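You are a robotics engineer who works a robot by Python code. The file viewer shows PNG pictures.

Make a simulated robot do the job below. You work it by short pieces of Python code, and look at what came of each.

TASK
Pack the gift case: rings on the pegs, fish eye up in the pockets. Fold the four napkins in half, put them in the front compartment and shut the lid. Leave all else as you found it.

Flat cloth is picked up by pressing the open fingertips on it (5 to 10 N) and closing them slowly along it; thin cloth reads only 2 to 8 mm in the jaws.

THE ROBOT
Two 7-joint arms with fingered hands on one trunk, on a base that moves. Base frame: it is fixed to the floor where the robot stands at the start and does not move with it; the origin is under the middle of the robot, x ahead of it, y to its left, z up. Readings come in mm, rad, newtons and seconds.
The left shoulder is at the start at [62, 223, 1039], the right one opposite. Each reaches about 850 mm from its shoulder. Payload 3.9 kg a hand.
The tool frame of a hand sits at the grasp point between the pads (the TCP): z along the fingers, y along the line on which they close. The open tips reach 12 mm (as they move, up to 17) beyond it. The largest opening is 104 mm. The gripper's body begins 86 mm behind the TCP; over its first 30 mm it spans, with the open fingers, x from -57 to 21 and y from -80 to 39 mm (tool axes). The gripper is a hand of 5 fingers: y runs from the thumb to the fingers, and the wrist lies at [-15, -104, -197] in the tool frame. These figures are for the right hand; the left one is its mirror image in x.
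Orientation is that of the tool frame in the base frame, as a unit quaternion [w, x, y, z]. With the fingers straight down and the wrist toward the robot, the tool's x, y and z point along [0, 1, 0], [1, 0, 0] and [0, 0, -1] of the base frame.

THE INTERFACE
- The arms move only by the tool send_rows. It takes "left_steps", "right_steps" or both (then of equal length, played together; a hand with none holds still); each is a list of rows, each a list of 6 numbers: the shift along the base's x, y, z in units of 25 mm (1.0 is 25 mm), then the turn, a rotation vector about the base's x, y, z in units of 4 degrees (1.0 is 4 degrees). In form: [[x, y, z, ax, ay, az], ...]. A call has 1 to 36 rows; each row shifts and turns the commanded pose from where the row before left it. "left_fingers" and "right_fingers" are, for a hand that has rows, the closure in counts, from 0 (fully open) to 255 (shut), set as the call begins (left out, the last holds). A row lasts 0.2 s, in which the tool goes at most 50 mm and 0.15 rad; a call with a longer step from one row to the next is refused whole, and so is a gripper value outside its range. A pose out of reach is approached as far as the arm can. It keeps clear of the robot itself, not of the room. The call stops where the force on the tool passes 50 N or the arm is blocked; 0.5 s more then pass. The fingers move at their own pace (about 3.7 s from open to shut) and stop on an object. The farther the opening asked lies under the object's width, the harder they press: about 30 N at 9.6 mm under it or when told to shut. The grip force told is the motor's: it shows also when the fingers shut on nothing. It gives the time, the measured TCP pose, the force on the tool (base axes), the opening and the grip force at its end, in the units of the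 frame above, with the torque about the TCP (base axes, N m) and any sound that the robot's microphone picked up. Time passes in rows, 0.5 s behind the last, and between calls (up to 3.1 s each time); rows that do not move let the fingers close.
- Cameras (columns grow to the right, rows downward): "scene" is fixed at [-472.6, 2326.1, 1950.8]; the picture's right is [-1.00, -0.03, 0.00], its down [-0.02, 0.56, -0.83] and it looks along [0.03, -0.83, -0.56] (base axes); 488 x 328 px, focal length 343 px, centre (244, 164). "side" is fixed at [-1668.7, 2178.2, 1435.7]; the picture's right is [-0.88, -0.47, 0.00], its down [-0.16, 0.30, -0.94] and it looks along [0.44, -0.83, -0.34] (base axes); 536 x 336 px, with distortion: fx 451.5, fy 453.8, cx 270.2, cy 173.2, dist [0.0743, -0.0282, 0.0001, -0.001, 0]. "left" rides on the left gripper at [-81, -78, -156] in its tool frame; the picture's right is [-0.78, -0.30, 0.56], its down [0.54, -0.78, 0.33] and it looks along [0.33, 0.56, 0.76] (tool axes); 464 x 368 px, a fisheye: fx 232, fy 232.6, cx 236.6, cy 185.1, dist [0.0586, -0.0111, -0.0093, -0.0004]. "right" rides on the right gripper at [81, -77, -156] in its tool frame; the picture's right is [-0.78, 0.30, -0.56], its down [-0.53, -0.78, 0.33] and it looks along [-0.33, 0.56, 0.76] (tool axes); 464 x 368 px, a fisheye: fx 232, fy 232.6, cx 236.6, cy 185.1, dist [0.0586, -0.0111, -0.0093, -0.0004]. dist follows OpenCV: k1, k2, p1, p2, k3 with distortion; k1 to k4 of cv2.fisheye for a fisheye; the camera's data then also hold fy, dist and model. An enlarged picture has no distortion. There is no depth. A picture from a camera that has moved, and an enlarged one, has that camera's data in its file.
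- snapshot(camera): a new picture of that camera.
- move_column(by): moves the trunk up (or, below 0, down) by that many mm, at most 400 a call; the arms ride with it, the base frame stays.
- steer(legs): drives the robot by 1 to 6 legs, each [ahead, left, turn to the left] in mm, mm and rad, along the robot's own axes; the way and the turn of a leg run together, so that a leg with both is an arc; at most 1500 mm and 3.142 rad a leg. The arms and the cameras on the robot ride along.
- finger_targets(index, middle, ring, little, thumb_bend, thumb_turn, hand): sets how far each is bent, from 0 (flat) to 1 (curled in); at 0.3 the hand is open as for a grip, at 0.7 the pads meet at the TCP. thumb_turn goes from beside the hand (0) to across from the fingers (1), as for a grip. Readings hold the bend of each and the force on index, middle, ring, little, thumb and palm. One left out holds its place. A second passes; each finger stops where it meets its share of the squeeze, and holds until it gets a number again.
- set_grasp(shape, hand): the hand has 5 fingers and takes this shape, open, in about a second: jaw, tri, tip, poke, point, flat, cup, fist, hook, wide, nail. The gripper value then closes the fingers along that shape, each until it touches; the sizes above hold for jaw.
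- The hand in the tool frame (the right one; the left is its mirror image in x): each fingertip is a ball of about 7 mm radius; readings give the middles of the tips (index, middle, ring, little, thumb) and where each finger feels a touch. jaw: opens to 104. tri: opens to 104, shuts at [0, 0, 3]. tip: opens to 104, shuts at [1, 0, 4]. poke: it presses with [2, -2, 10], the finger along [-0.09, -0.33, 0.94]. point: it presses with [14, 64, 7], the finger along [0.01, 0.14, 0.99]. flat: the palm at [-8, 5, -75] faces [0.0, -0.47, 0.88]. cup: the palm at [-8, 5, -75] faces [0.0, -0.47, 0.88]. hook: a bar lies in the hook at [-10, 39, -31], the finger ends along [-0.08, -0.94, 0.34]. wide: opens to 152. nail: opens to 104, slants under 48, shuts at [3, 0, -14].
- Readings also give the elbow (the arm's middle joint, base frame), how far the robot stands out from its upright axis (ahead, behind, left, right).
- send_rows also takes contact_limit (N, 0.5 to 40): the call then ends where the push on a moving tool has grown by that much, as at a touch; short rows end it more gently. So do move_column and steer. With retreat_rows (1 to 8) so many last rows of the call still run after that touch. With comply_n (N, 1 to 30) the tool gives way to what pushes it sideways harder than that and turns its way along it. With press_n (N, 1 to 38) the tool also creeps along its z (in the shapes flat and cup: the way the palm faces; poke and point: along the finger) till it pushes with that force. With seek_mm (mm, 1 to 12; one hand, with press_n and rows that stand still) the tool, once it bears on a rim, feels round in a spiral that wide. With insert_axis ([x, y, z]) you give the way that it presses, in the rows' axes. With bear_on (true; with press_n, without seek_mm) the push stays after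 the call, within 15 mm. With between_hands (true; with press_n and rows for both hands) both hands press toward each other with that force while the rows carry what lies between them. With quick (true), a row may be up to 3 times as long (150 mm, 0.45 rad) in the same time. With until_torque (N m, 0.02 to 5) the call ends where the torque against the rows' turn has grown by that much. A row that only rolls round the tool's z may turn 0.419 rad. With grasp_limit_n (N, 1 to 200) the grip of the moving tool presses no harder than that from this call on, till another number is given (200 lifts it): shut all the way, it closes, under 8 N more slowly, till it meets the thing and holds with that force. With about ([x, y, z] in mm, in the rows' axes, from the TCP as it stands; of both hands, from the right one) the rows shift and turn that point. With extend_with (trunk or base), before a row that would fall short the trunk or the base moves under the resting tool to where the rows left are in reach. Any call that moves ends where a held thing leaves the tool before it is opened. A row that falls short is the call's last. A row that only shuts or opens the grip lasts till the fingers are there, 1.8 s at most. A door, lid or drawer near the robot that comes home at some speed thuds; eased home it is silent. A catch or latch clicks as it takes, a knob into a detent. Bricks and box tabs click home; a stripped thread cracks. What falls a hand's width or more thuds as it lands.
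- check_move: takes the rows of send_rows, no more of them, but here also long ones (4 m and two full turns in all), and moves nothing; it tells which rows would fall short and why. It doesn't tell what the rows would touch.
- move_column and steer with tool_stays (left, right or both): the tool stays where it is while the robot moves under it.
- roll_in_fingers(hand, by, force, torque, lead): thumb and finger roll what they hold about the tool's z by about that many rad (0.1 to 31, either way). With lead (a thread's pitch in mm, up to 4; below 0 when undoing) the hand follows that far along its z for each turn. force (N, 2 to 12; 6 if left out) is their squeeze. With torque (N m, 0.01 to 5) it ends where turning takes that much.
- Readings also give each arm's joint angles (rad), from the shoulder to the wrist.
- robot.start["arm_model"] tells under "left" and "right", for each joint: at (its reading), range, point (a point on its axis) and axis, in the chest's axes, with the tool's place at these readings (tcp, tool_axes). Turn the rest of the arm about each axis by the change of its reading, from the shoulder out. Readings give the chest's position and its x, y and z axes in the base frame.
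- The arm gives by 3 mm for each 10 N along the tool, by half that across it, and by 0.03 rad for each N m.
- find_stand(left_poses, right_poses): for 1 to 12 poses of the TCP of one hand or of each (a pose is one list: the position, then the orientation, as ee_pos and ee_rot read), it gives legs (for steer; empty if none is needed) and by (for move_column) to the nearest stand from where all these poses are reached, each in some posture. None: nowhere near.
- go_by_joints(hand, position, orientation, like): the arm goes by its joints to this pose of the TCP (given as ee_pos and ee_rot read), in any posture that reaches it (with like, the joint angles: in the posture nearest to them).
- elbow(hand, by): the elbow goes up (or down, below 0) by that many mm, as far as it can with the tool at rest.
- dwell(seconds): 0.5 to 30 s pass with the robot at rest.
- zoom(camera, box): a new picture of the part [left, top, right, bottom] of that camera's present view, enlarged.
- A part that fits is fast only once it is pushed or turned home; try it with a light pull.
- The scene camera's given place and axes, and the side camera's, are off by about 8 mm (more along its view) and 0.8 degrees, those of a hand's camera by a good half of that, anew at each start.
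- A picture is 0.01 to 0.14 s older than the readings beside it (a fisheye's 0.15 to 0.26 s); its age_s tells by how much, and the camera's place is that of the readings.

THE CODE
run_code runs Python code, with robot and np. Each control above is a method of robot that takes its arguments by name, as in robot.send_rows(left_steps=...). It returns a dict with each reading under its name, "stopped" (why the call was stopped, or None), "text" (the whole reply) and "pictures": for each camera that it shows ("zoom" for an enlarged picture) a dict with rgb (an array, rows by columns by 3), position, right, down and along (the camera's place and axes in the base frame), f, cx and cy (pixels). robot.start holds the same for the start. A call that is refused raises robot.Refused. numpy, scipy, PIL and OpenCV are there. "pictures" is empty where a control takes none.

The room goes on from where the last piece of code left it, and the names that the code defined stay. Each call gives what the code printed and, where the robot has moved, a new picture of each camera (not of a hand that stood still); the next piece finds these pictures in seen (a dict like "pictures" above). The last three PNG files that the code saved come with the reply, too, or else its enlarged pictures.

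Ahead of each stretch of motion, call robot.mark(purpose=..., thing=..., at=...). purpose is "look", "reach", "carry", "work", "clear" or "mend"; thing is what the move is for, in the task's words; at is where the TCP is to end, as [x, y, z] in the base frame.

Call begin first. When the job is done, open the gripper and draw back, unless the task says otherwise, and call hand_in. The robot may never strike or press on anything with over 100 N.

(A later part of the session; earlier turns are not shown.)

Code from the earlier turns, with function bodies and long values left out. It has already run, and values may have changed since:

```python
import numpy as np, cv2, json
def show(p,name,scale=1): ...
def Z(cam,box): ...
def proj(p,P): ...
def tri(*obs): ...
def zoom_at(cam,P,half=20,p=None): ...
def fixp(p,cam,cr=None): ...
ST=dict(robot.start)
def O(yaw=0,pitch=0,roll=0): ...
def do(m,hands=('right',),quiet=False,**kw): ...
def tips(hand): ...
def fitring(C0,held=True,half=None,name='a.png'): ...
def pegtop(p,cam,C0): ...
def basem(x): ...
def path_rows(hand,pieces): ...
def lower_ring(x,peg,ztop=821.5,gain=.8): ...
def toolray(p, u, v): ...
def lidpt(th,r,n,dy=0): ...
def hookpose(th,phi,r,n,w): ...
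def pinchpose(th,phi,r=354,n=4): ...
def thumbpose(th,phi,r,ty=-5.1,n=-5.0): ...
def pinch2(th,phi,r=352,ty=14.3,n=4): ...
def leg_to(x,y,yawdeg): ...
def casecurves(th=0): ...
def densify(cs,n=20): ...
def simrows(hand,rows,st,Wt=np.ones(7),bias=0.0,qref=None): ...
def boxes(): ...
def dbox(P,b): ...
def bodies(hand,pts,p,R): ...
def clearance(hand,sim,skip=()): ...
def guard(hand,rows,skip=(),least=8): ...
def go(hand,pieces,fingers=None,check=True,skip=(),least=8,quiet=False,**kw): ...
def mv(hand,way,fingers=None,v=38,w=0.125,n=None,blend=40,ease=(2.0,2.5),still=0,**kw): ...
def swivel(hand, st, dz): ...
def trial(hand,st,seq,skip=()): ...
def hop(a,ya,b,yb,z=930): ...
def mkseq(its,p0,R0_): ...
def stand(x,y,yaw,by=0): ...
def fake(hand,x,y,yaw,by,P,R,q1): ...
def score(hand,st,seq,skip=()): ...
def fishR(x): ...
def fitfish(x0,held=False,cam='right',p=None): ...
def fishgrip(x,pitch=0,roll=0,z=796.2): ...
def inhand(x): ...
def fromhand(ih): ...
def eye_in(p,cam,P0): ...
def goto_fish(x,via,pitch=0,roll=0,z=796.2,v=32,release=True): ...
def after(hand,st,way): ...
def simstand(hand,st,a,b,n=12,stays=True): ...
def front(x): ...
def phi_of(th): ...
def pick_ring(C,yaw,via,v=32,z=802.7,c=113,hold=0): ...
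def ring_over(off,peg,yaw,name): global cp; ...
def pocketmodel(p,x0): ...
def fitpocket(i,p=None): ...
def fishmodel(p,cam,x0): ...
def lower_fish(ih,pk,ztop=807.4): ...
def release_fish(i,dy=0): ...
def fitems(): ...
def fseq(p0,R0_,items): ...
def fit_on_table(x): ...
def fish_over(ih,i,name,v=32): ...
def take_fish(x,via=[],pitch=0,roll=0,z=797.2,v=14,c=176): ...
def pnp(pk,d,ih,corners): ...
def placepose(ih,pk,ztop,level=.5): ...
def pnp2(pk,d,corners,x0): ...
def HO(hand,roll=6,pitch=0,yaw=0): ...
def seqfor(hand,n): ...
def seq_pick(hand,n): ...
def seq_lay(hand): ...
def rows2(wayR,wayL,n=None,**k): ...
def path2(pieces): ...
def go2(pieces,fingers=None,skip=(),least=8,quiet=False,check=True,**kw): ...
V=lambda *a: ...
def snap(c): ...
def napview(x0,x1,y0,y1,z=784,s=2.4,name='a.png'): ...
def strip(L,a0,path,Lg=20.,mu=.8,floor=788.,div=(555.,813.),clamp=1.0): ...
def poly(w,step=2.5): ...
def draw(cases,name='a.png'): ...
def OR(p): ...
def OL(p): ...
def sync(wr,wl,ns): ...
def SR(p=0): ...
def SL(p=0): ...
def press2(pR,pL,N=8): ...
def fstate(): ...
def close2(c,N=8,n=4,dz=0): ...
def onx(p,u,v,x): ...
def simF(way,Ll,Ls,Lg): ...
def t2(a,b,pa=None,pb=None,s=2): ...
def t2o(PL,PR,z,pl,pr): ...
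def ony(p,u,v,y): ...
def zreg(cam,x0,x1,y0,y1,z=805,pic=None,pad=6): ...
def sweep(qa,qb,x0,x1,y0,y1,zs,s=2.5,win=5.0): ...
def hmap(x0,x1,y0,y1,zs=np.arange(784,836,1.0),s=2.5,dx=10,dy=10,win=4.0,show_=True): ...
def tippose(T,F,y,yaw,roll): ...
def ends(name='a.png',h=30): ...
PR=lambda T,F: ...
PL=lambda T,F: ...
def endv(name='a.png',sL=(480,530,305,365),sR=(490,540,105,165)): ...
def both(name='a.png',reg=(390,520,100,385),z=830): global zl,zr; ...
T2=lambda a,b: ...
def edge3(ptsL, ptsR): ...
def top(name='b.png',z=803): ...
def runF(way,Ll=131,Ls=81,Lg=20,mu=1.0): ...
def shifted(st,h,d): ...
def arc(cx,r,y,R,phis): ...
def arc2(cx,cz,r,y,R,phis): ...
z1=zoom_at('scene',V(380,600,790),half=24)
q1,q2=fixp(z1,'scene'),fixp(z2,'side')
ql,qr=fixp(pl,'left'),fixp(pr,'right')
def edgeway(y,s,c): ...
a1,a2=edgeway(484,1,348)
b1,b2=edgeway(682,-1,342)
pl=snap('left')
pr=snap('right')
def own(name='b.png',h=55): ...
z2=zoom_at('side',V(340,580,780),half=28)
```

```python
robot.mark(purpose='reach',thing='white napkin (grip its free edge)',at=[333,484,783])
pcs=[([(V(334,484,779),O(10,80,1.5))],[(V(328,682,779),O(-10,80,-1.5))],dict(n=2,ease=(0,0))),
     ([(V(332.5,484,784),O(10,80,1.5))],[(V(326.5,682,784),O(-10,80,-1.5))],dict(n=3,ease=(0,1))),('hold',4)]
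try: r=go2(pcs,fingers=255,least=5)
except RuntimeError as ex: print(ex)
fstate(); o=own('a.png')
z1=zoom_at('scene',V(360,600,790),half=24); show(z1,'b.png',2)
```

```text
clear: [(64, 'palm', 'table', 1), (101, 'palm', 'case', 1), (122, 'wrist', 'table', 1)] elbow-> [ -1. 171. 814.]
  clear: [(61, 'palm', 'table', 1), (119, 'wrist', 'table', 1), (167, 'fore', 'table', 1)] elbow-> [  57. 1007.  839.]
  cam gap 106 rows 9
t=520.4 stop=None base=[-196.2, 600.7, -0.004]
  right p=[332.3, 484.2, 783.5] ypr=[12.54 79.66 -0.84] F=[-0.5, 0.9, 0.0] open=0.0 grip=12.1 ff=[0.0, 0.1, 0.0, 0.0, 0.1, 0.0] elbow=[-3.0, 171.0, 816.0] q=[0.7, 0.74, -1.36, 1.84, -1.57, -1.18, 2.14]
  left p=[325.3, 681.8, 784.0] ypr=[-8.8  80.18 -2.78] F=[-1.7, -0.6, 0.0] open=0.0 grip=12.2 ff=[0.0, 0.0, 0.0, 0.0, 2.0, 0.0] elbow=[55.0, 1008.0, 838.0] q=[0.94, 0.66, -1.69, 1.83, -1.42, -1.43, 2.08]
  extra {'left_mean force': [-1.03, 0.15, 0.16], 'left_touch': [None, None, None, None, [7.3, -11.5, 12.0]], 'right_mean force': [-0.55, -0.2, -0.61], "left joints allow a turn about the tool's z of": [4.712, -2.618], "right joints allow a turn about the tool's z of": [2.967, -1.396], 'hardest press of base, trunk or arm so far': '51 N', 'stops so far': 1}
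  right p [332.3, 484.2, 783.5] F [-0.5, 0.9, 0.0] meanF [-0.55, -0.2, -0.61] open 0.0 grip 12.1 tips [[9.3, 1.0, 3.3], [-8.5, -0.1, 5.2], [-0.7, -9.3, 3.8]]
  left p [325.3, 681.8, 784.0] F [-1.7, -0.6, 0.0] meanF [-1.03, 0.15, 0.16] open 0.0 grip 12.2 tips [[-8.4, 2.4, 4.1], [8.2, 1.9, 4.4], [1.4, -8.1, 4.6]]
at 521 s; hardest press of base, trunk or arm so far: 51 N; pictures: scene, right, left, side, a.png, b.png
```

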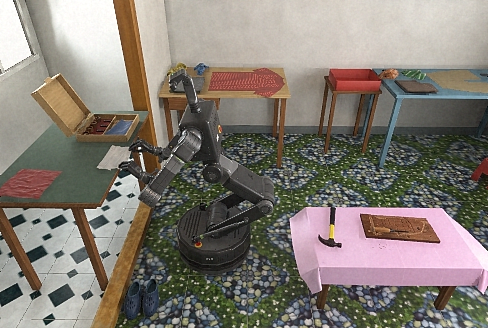

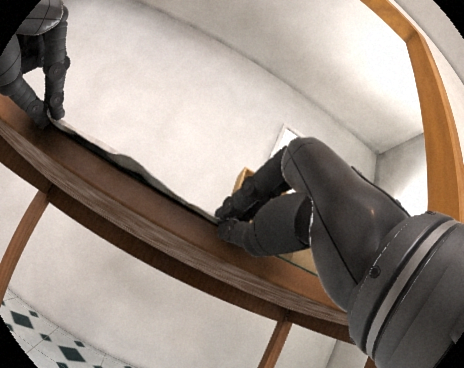

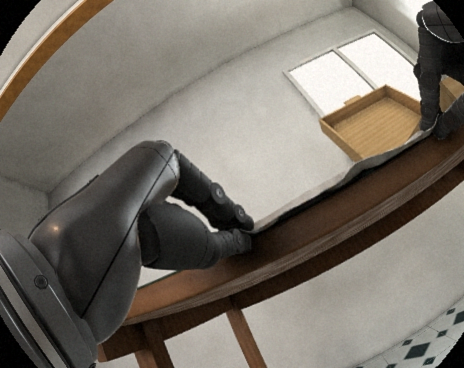

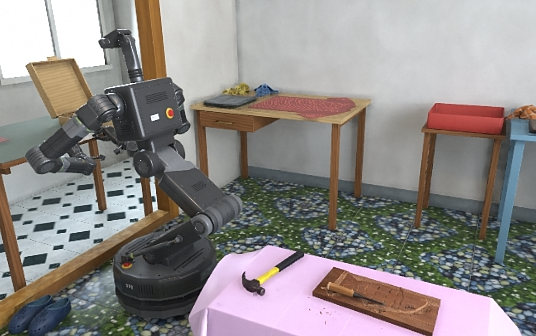

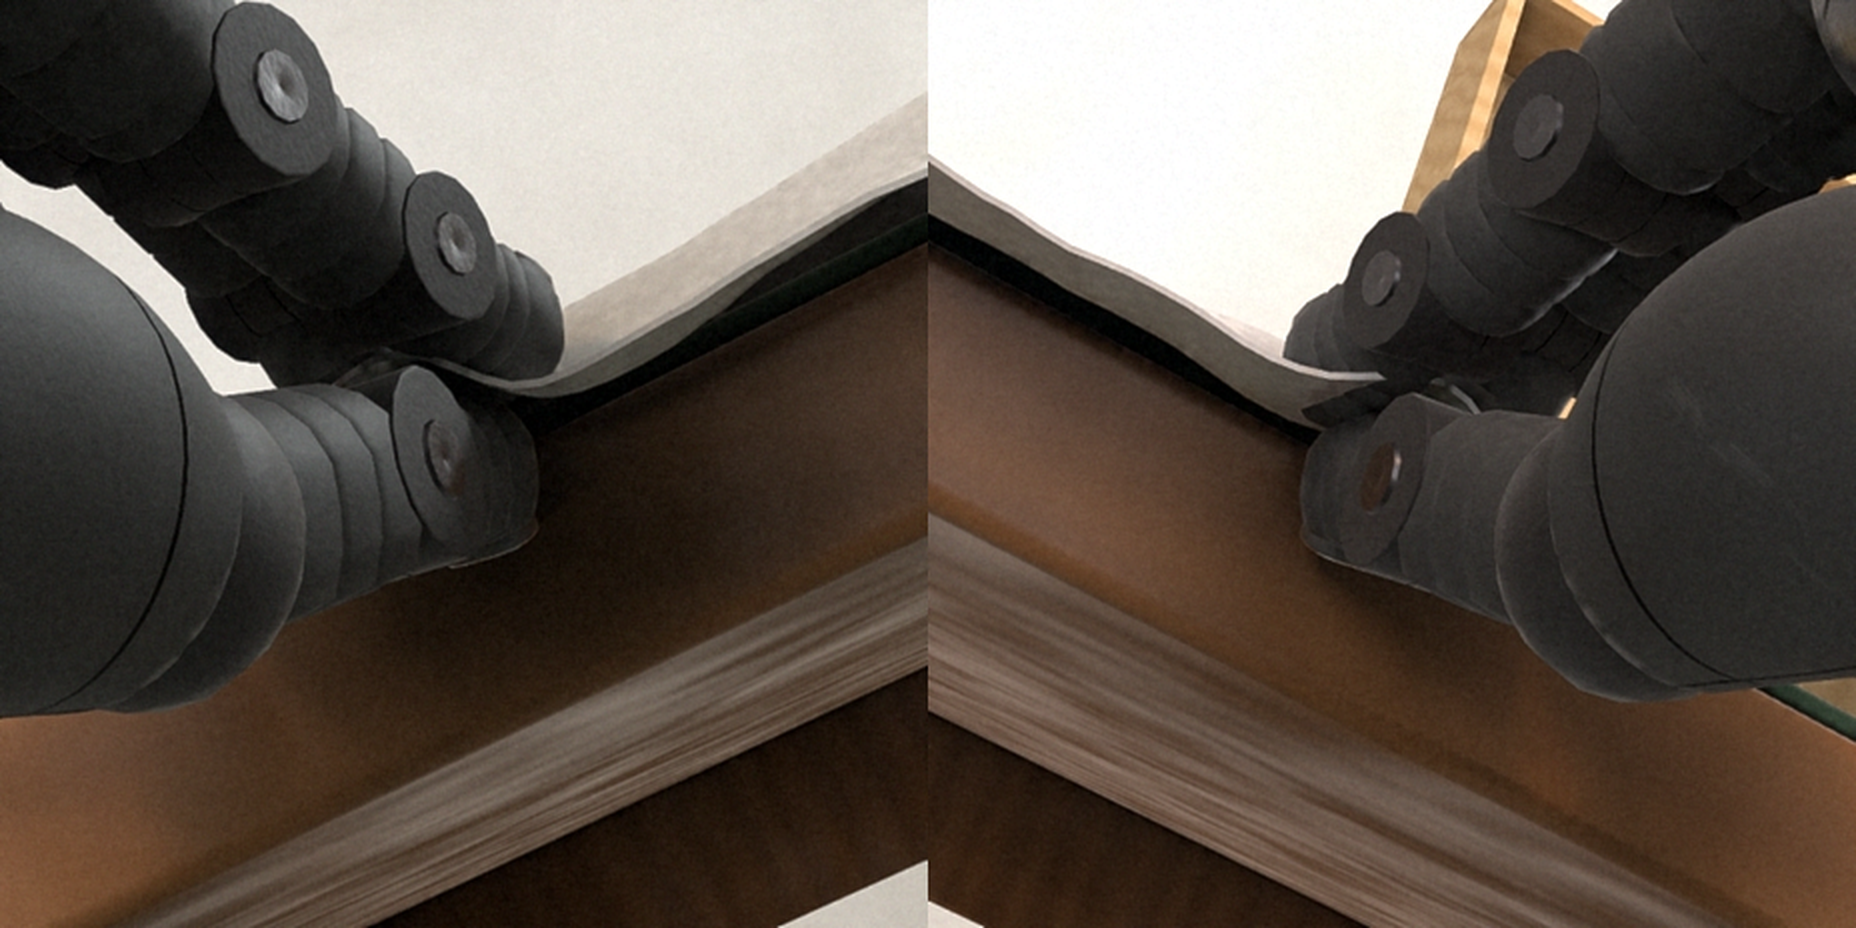

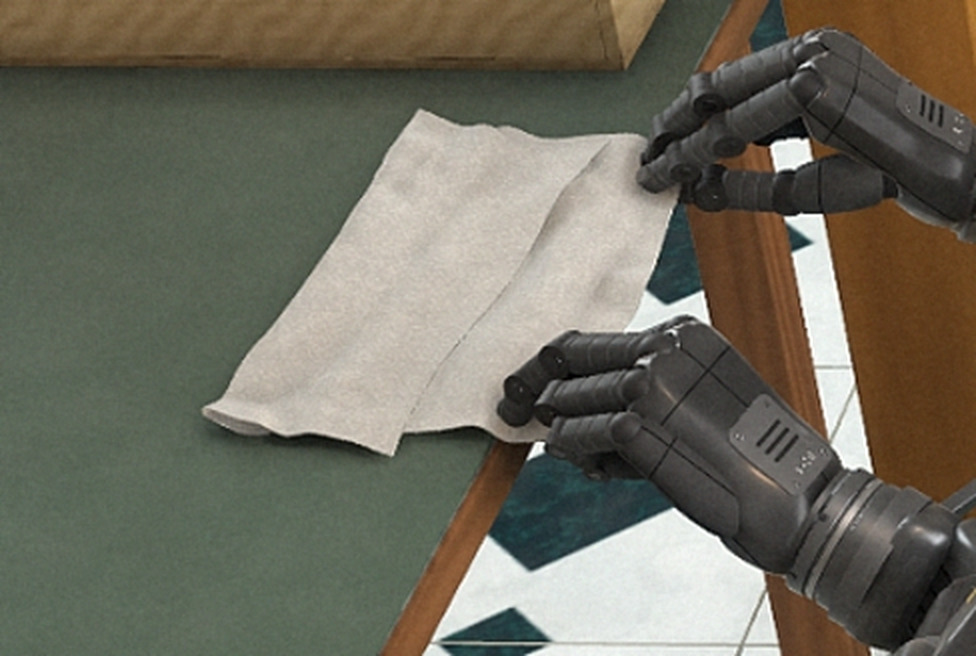

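```python
robot.mark(purpose='carry',thing='white napkin (lift it by its edge)',at=[420,484,1090])
def liftway(y,s,dx):
    Oh=lambda p,yw: O(s*yw,p,s*1.5)
    return [(V(331+dx,y,812),Oh(78,10),15),(V(385+dx,y,900),Oh(60,8),40),(V(440+dx,y,975),Oh(48,7),40),(V(425+dx,y,1090),Oh(36,6))]
try: r=go2([(liftway(484,1,0),liftway(682,-1,-6),dict(v=28,ease=(2,2)))],least=5)
except RuntimeError as ex: print(ex)
pl=snap('left'); pr=snap('right'); show(np.hstack([pl['rgb'],pr['rgb']]),'a.png',2)
z1=zoom_at('scene',V(425,580,970),half=40); z2=zoom_at('side',V(425,580,960),half=44)
show(z1,'b.png',2); show(z2,'c.png',2)
```

```text
clear: [(70, 'palm', 'table', 0), (96, 'palm', 'case', 3), (117, 'wrist', 'table', 3)] elbow-> [ 144.  197. 1033.]
  clear: [(68, 'palm', 'table', 0), (114, 'wrist', 'table', 3), (159, 'fore', 'table', 3)] elbow-> [ 149.  993. 1072.]
  cam gap 79 rows 15
t=524.4 stop=None base=[-196.2, 600.7, -0.004]
  right p=[425.6, 484.3, 1090.1] ypr=[ 5.85 36.29  1.41] F=[-0.5, 1.5, -0.1] open=0.0 grip=12.4 ff=[0.0, 0.0, 0.0, 0.1, 0.1, 0.0] elbow=[142.0, 195.0, 1037.0] q=[1.72, 0.63, -1.01, 1.93, 0.61, -1.41, 0.99]
  left p=[420.4, 681.5, 1089.9] ypr=[-5.94 35.95 -1.4 ] F=[0.6, -0.9, -0.1] open=0.0 grip=5.3 ff=[0.0, 0.0, 0.0, 0.0, 0.1, 0.1] elbow=[149.0, 993.0, 1074.0] q=[1.87, 0.61, -1.19, 1.92, 0.64, -1.4, 1.13]
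  extra {"left joints allow a turn about the tool's z of": [3.665, -2.094], "right joints allow a turn about the tool's z of": [2.094, -3.665], 'hardest press of base, trunk or arm so far': '51 N', 'stops so far': 1}
at 525 s; hardest press of base, trunk or arm so far: 51 N; pictures: scene, right, left, side, a.png, b.png, c.png
```

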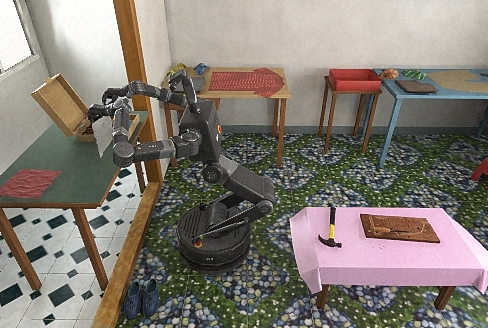

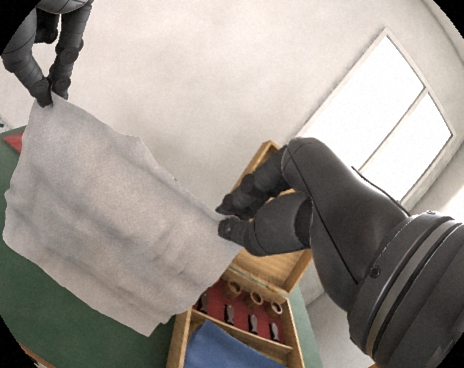

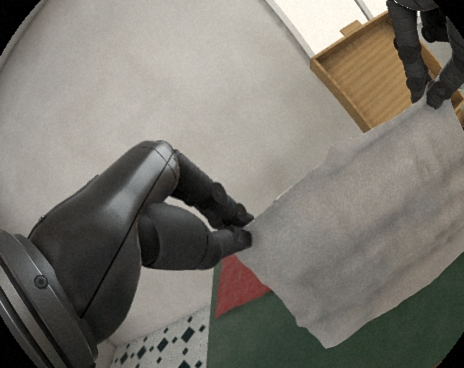

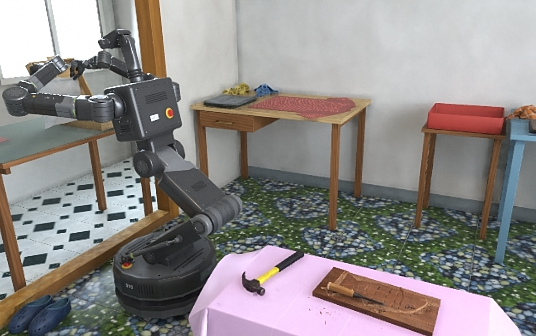

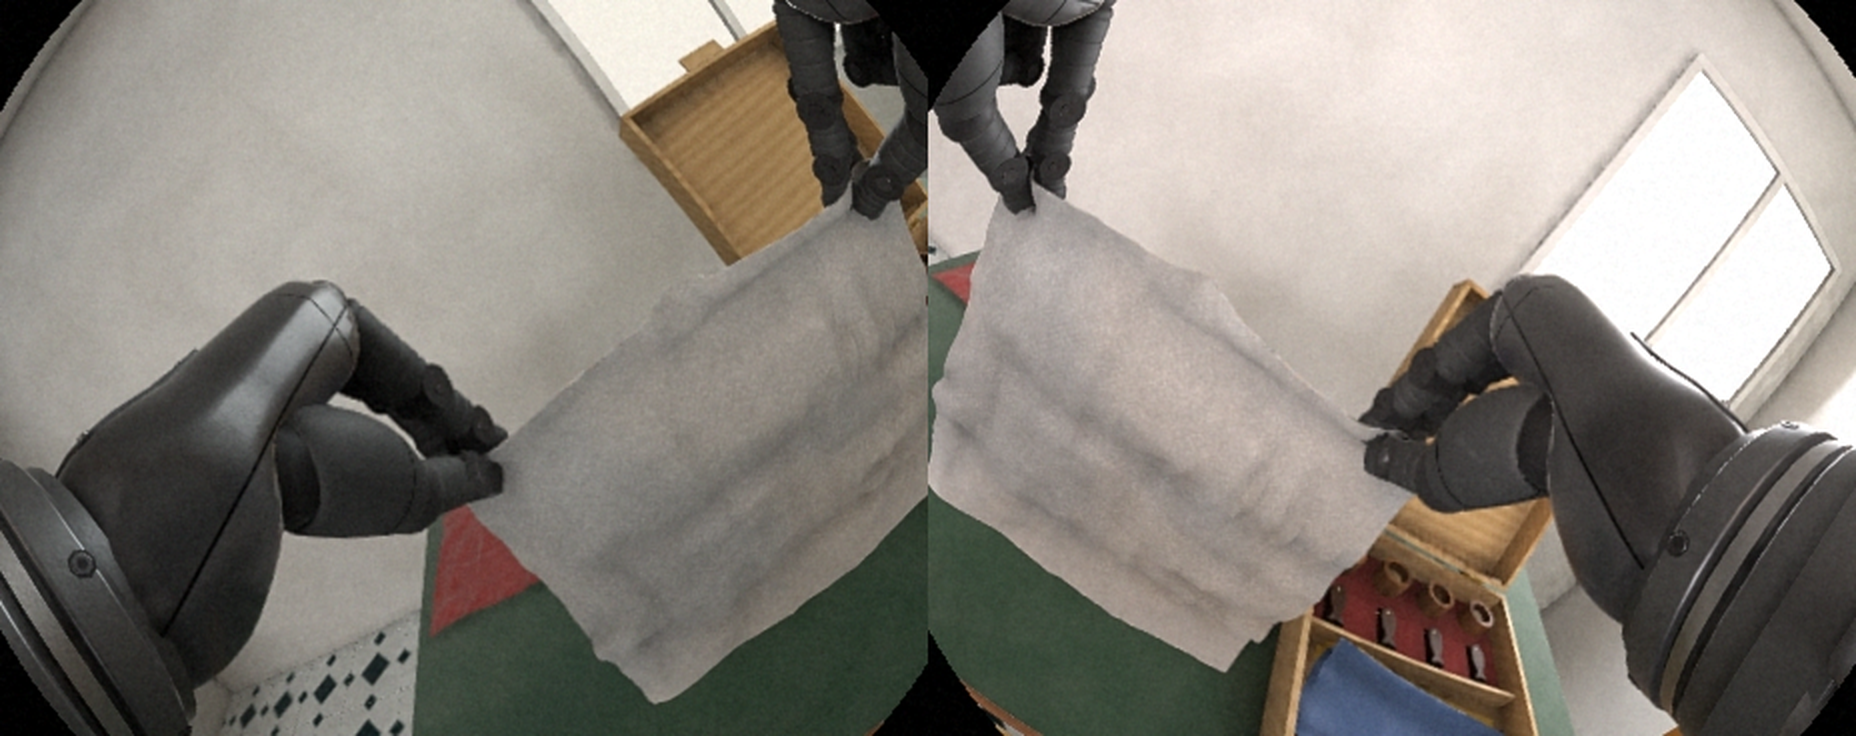

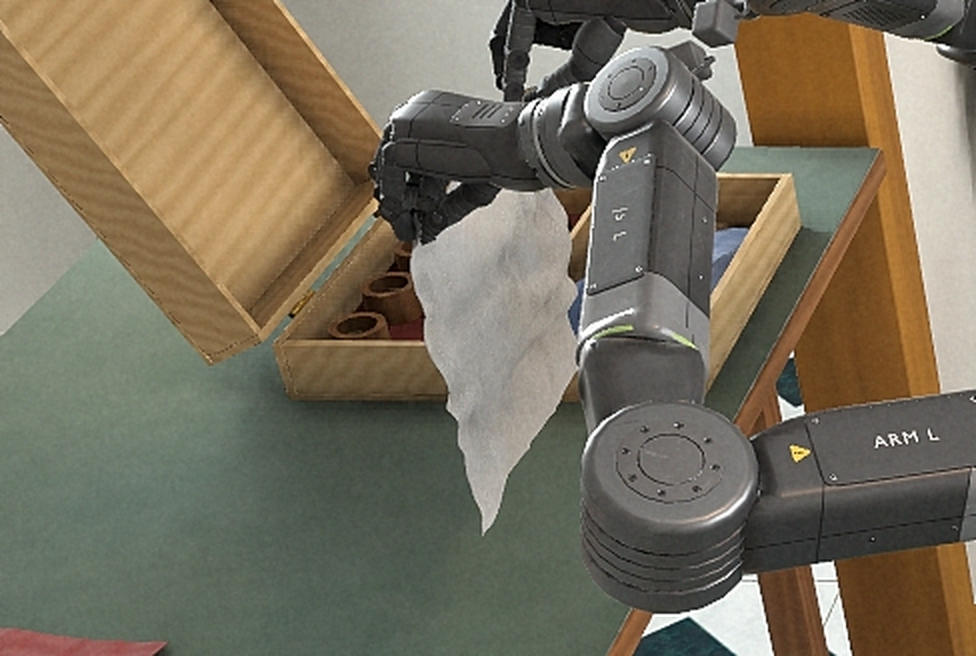

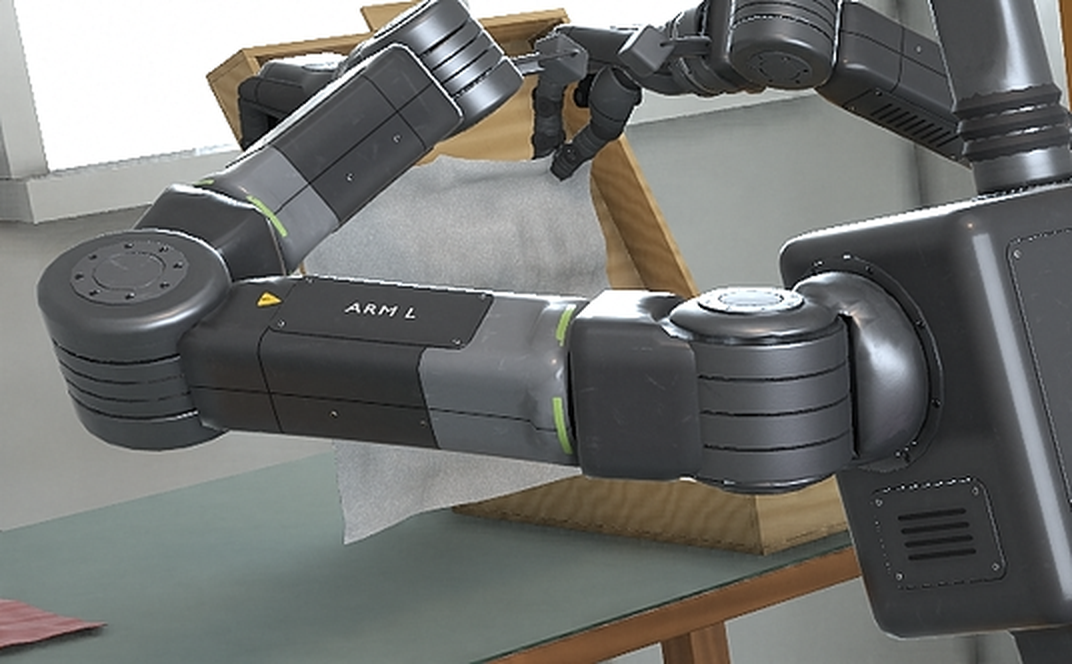

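```python
q1,q2=fixp(z1,'scene'),fixp(z2,'side'); ql,qr=fixp(pl,'left'),fixp(pr,'right')
print('bottom-left',tri((q1,484/2,537/2),(q2,344/2,544/2)),tri((ql,656/2,704/2),(q2,344/2,544/2)))
print('bottom-right',[ony(qr,(1227-928)/2,672/2,y).round() for y in(460,470,480)],[onx(qr,(1227-928)/2,672/2,x).round() for x in(410,420,430)])
for x in (415,430): print([onx(q2,u/2,v/2,x).round() for u,v in((400,523),(450,507),(520,490),(575,476))])
fstate(); o=own('a.png',45)
```

```text
bottom-left (array([419.3 , 715.25, 859.29]), [0.5, 0.5]) (array([422.9 , 709.75, 857.15]), [2.4, 2.4])
bottom-right [array([432., 460., 865.]), array([411., 470., 901.]), array([390., 480., 938.])] [array([410., 470., 903.]), array([420., 466., 886.]), array([430., 461., 868.])]
[array([415., 673., 865.]), array([415., 632., 867.]), array([415., 573., 867.]), array([415., 526., 866.])]
[array([430., 662., 861.]), array([430., 621., 863.]), array([430., 562., 862.]), array([430., 514., 862.])]
  right p [425.6, 484.3, 1090.1] F [-0.5, 1.5, -0.1] meanF [-0.55, -0.2, -0.61] open 0.0 grip 12.4 tips [[9.7, 2.7, 4.2], [-6.9, 1.3, 5.6], [0.7, -7.1, 4.5]]
  left p [420.4, 681.5, 1089.9] F [0.6, -0.9, -0.1] meanF [-1.03, 0.15, 0.16] open 0.0 grip 5.3 tips [[-8.6, 2.8, 4.2], [8.2, 1.9, 4.4], [-1.1, -5.3, 3.8]]
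at 526 s; hardest press of base, trunk or arm so far: 51 N; pictures: a.png
```

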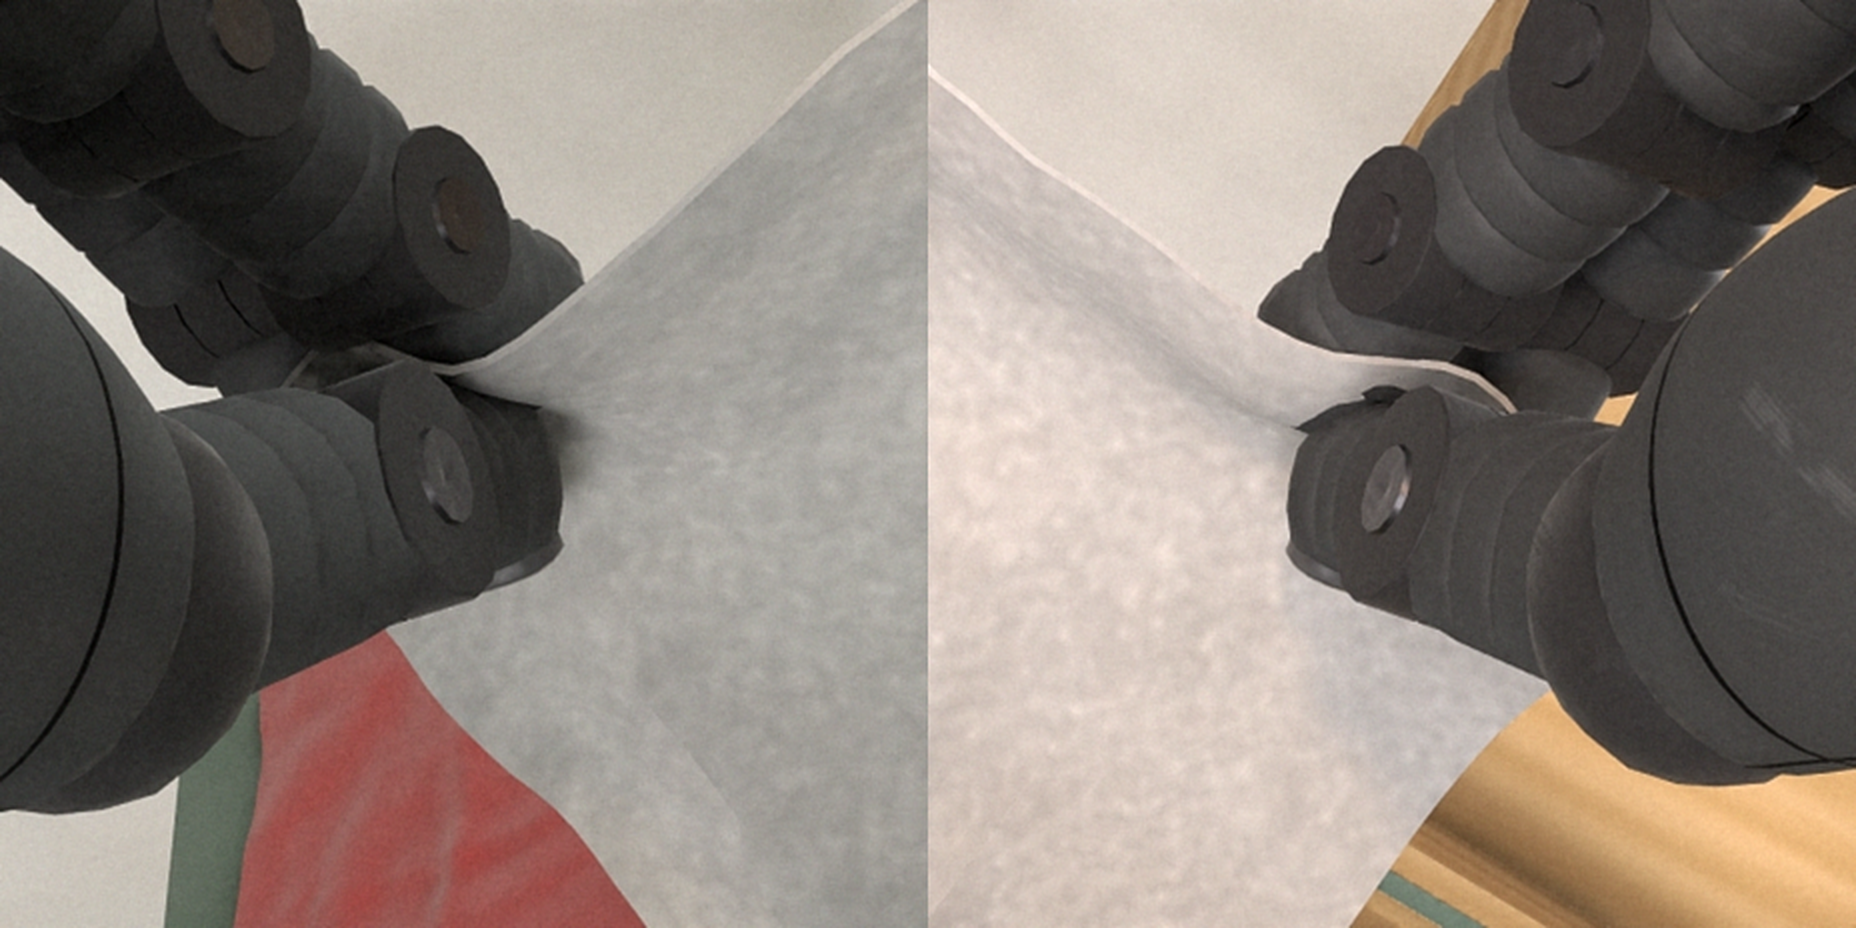

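```python
robot.mark(purpose='carry',thing='white napkin (lay its lower half in the front compartment)',at=[530,130,908])
r=do('steer',hands=('right','left'),legs=[[0,-215,0]],quiet=True)
def layway(y,s,dx,dz,pts):
    return [(V(x+dx,y,z+dz),O(s*5.5,p,s*1.5),b) for x,z,p,b in pts]
A=[(420,1085,34,30),(400,1040,30,6)]; B=[(411,1021,29,8),(468,967,24,20),(528,908,20,5)]
try: r=go2([(layway(130,1,0,0,A),layway(327.5,-1,2,-5,A),dict(v=30,ease=(1.5,1))),(layway(130,1,0,0,B),layway(327.5,-1,0,-4,B),dict(v=18,ease=(0.5,2)))],least=5)
except RuntimeError as ex: print(ex)
pl=snap('left'); pr=snap('right'); show(np.hstack([pl['rgb'],pr['rgb']]),'a.png',2)
top('b.png',795)
z1=zoom_at('scene',V(480,240,840),half=26); show(z1,'c.png',2)
```

```text
clear: [(121, 'fore', 'post', 19), (136, 'palm', 'case', 19), (142, 'wrist', 'post', 19)] elbow-> [113. -53. 976.]
  clear: [(132, 'palm', 'case', 19), (145, 'wrist', 'case', 19), (173, 'fore', 'case', 19)] elbow-> [ 200.  615. 1015.]
  cam gap 69 rows 20
t=533.1 stop=None base=[-196.0, 382.7, -0.008]
  right p=[527.8, 129.3, 907.6] ypr=[ 5.52 20.14  1.82] F=[-0.6, 0.7, 0.2] open=0.0 grip=12.1 ff=[0.1, 0.0, 0.0, 0.0, 0.1, 0.0] elbow=[109.1, -53.0, 977.0] q=[1.48, 0.76, -1.05, 1.45, 0.84, -0.97, 0.58]
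  left p=[527.8, 326.3, 904.3] ypr=[-5.43 20.04 -1.43] F=[0.4, 0.2, -0.2] open=0.0 grip=5.8 ff=[0.1, 0.1, 0.1, 0.1, 0.0, 0.0] elbow=[198.0, 615.0, 1016.0] q=[1.68, 0.09, -1.38, 1.16, 0.59, -1.14, 1.1]
  extra {"left joints allow a turn about the tool's z of": [1.396, -1.047], "right joints allow a turn about the tool's z of": [2.094, -1.396], 'hardest press of base, trunk or arm so far': '51 N', 'stops so far': 1}
at 533 s; hardest press of base, trunk or arm so far: 51 N; pictures: scene, right, left, side, a.png, b.png, c.png
```

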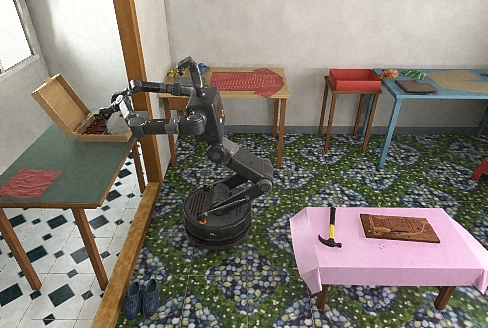

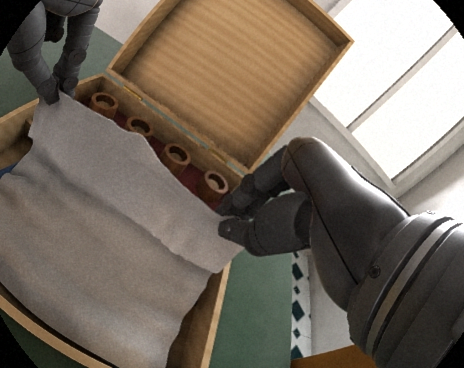

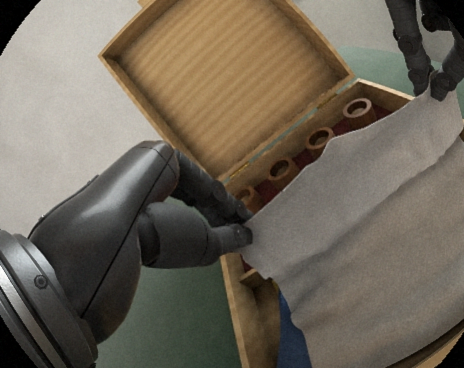

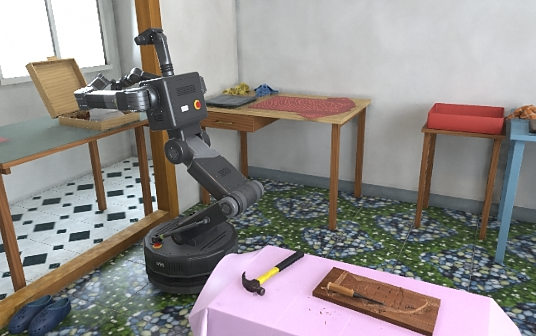

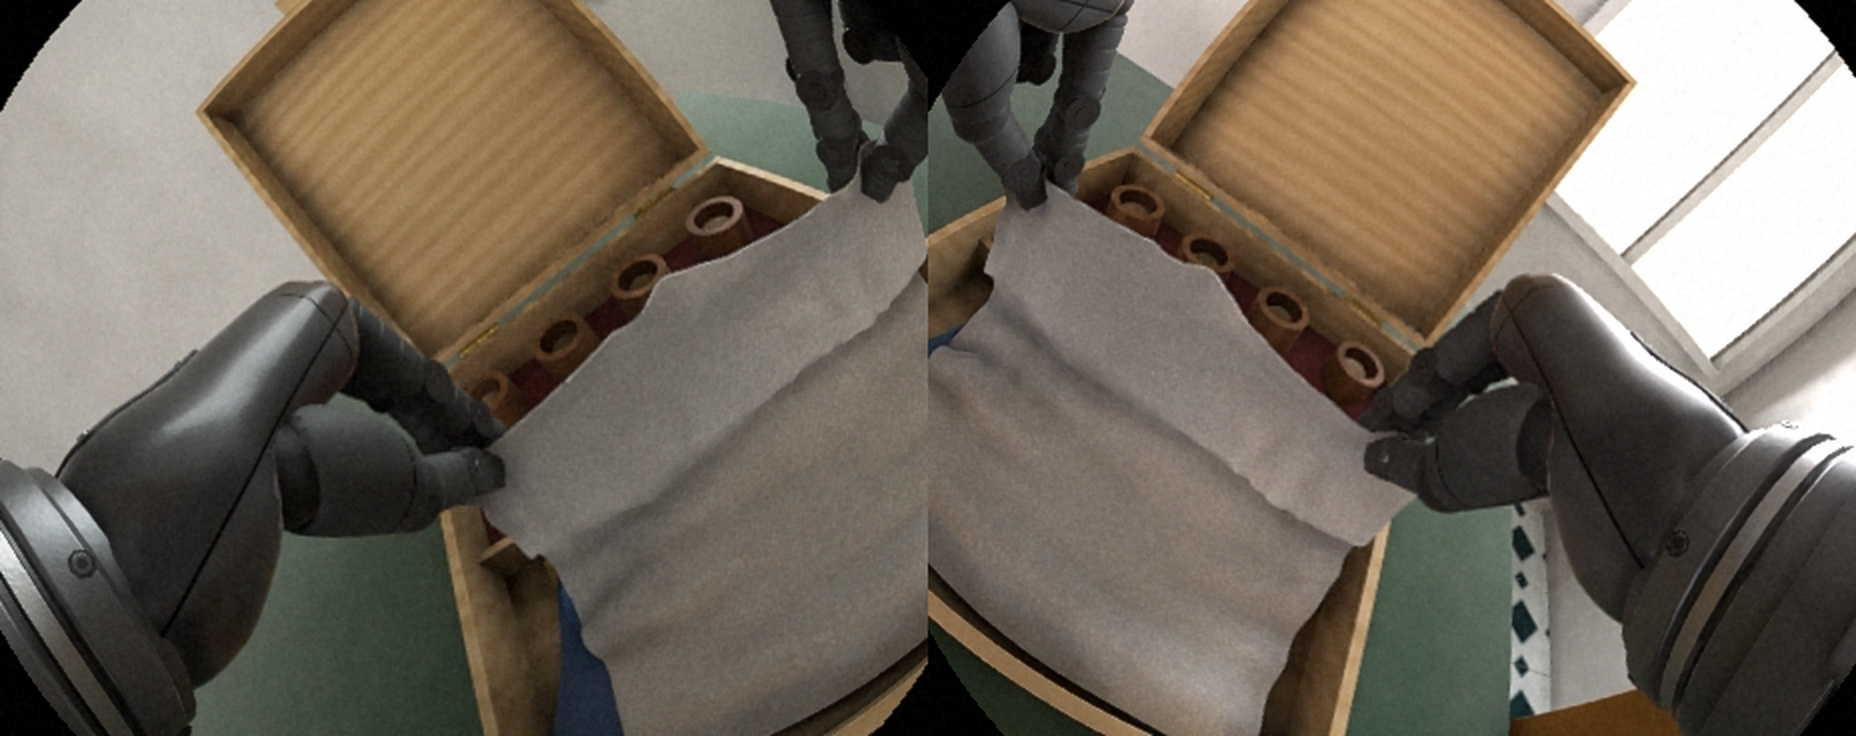

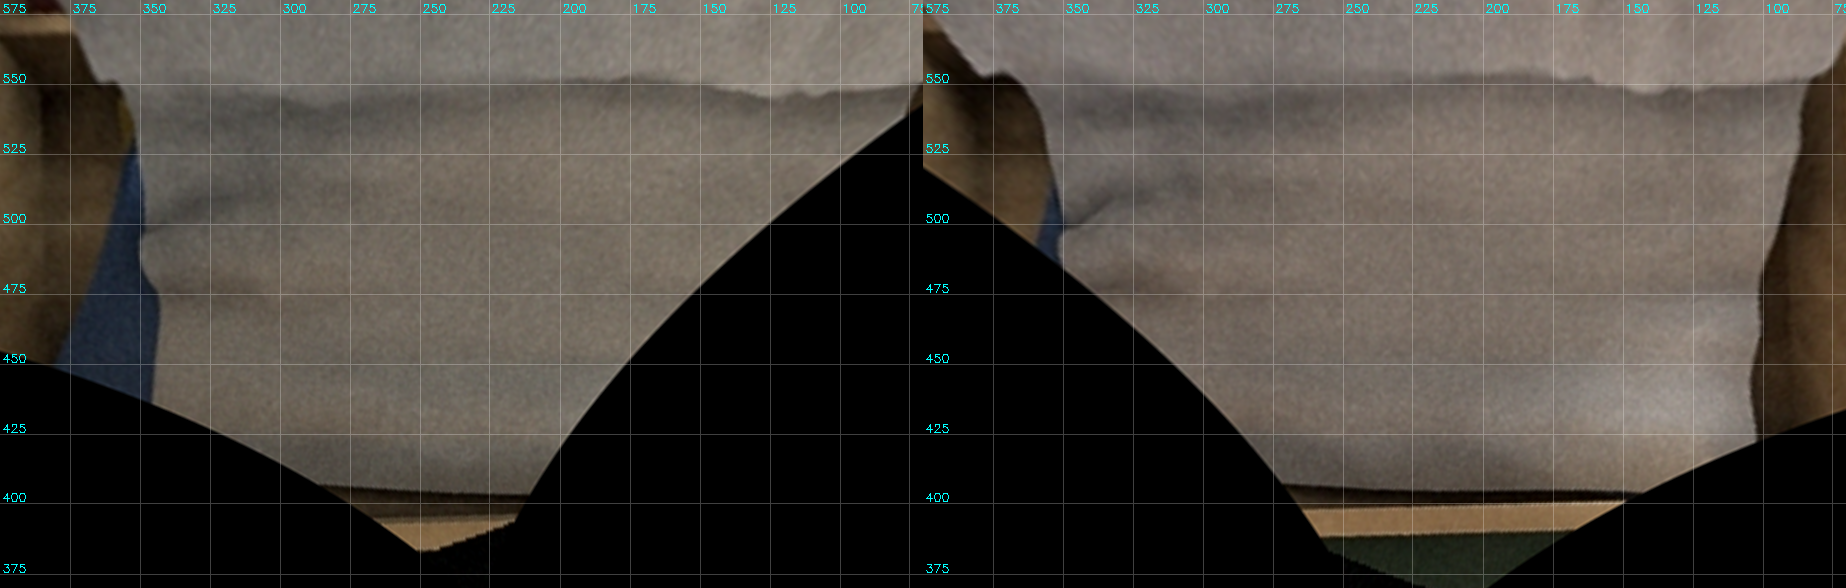

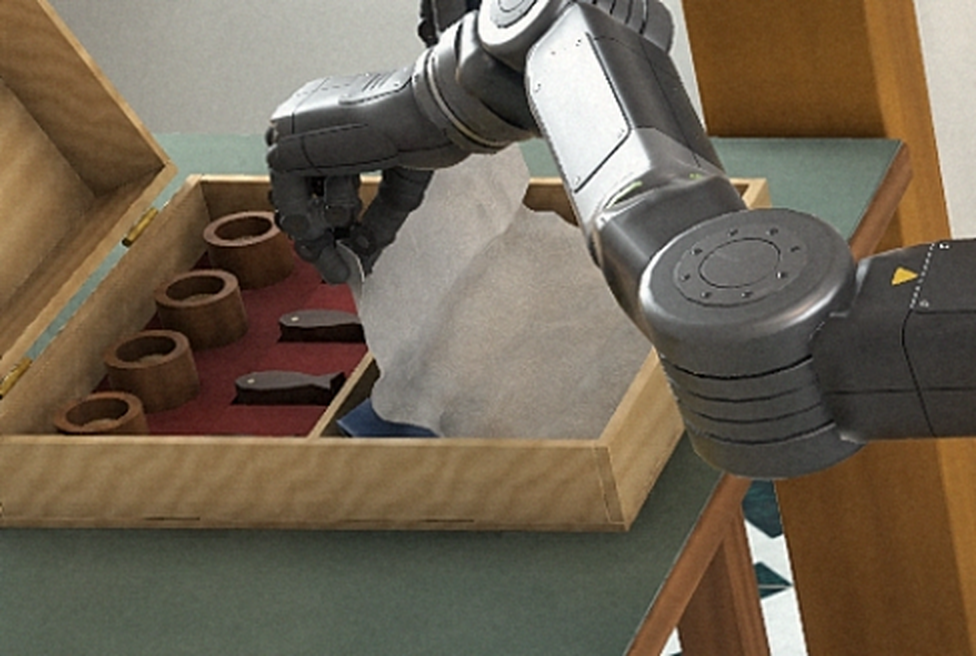

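```python
robot.mark(purpose='work',thing='white napkin (fold in half)',at=[421,129,843])
C=[(490,898,17,25),(450,873,13,20),(421,843,10,5)]
try: r=go2([(layway(129,1,0,0,C),layway(326.5,-1,3,-1,C),dict(v=18,ease=(1.5,2.5)))],least=5)
except RuntimeError as ex: print(ex)
pl=snap('left'); pr=snap('right'); show(np.hstack([pl['rgb'],pr['rgb']]),'a.png',2)
top('b.png',803)
z1=zoom_at('scene',V(460,240,820),half=22); show(z1,'c.png',2)
```

```text
clear: [(72, 'palm', 'case', 8), (116, 'wrist', 'case', 8), (121, 'fore', 'post', 0)] elbow-> [ 61. -98. 961.]
  clear: [(71, 'palm', 'case', 8), (111, 'wrist', 'case', 8), (121, 'palm', 'table', 8)] elbow-> [194. 646. 984.]
  cam gap 65 rows 9
t=535.5 stop=None base=[-196.0, 382.7, -0.008]
  right p=[421.1, 129.1, 843.2] ypr=[5.34 9.97 1.33] F=[-0.2, 1.3, 0.6] open=0.0 grip=12.1 ff=[0.0, 0.0, 0.0, 0.0, 0.0, 0.1] elbow=[59.0, -96.0, 964.0] q=[1.35, 0.95, -1.08, 1.81, 0.86, -1.13, 0.76]
  left p=[424.4, 327.1, 841.9] ypr=[-5.48  9.9  -1.56] F=[0.5, -0.6, 0.2] open=0.0 grip=5.2 ff=[0.0, 0.0, 0.0, 0.0, 0.0, 0.0] elbow=[192.0, 647.0, 985.0] q=[1.59, 0.19, -1.4, 1.52, 0.64, -1.39, 1.25]
  extra {"left joints allow a turn about the tool's z of": [2.094, -1.571], "right joints allow a turn about the tool's z of": [2.618, -3.142], 'hardest press of base, trunk or arm so far': '51 N', 'stops so far': 1}
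at 535 s; hardest press of base, trunk or arm so far: 51 N; pictures: scene, right, left, side, a.png, b.png, c.png
```

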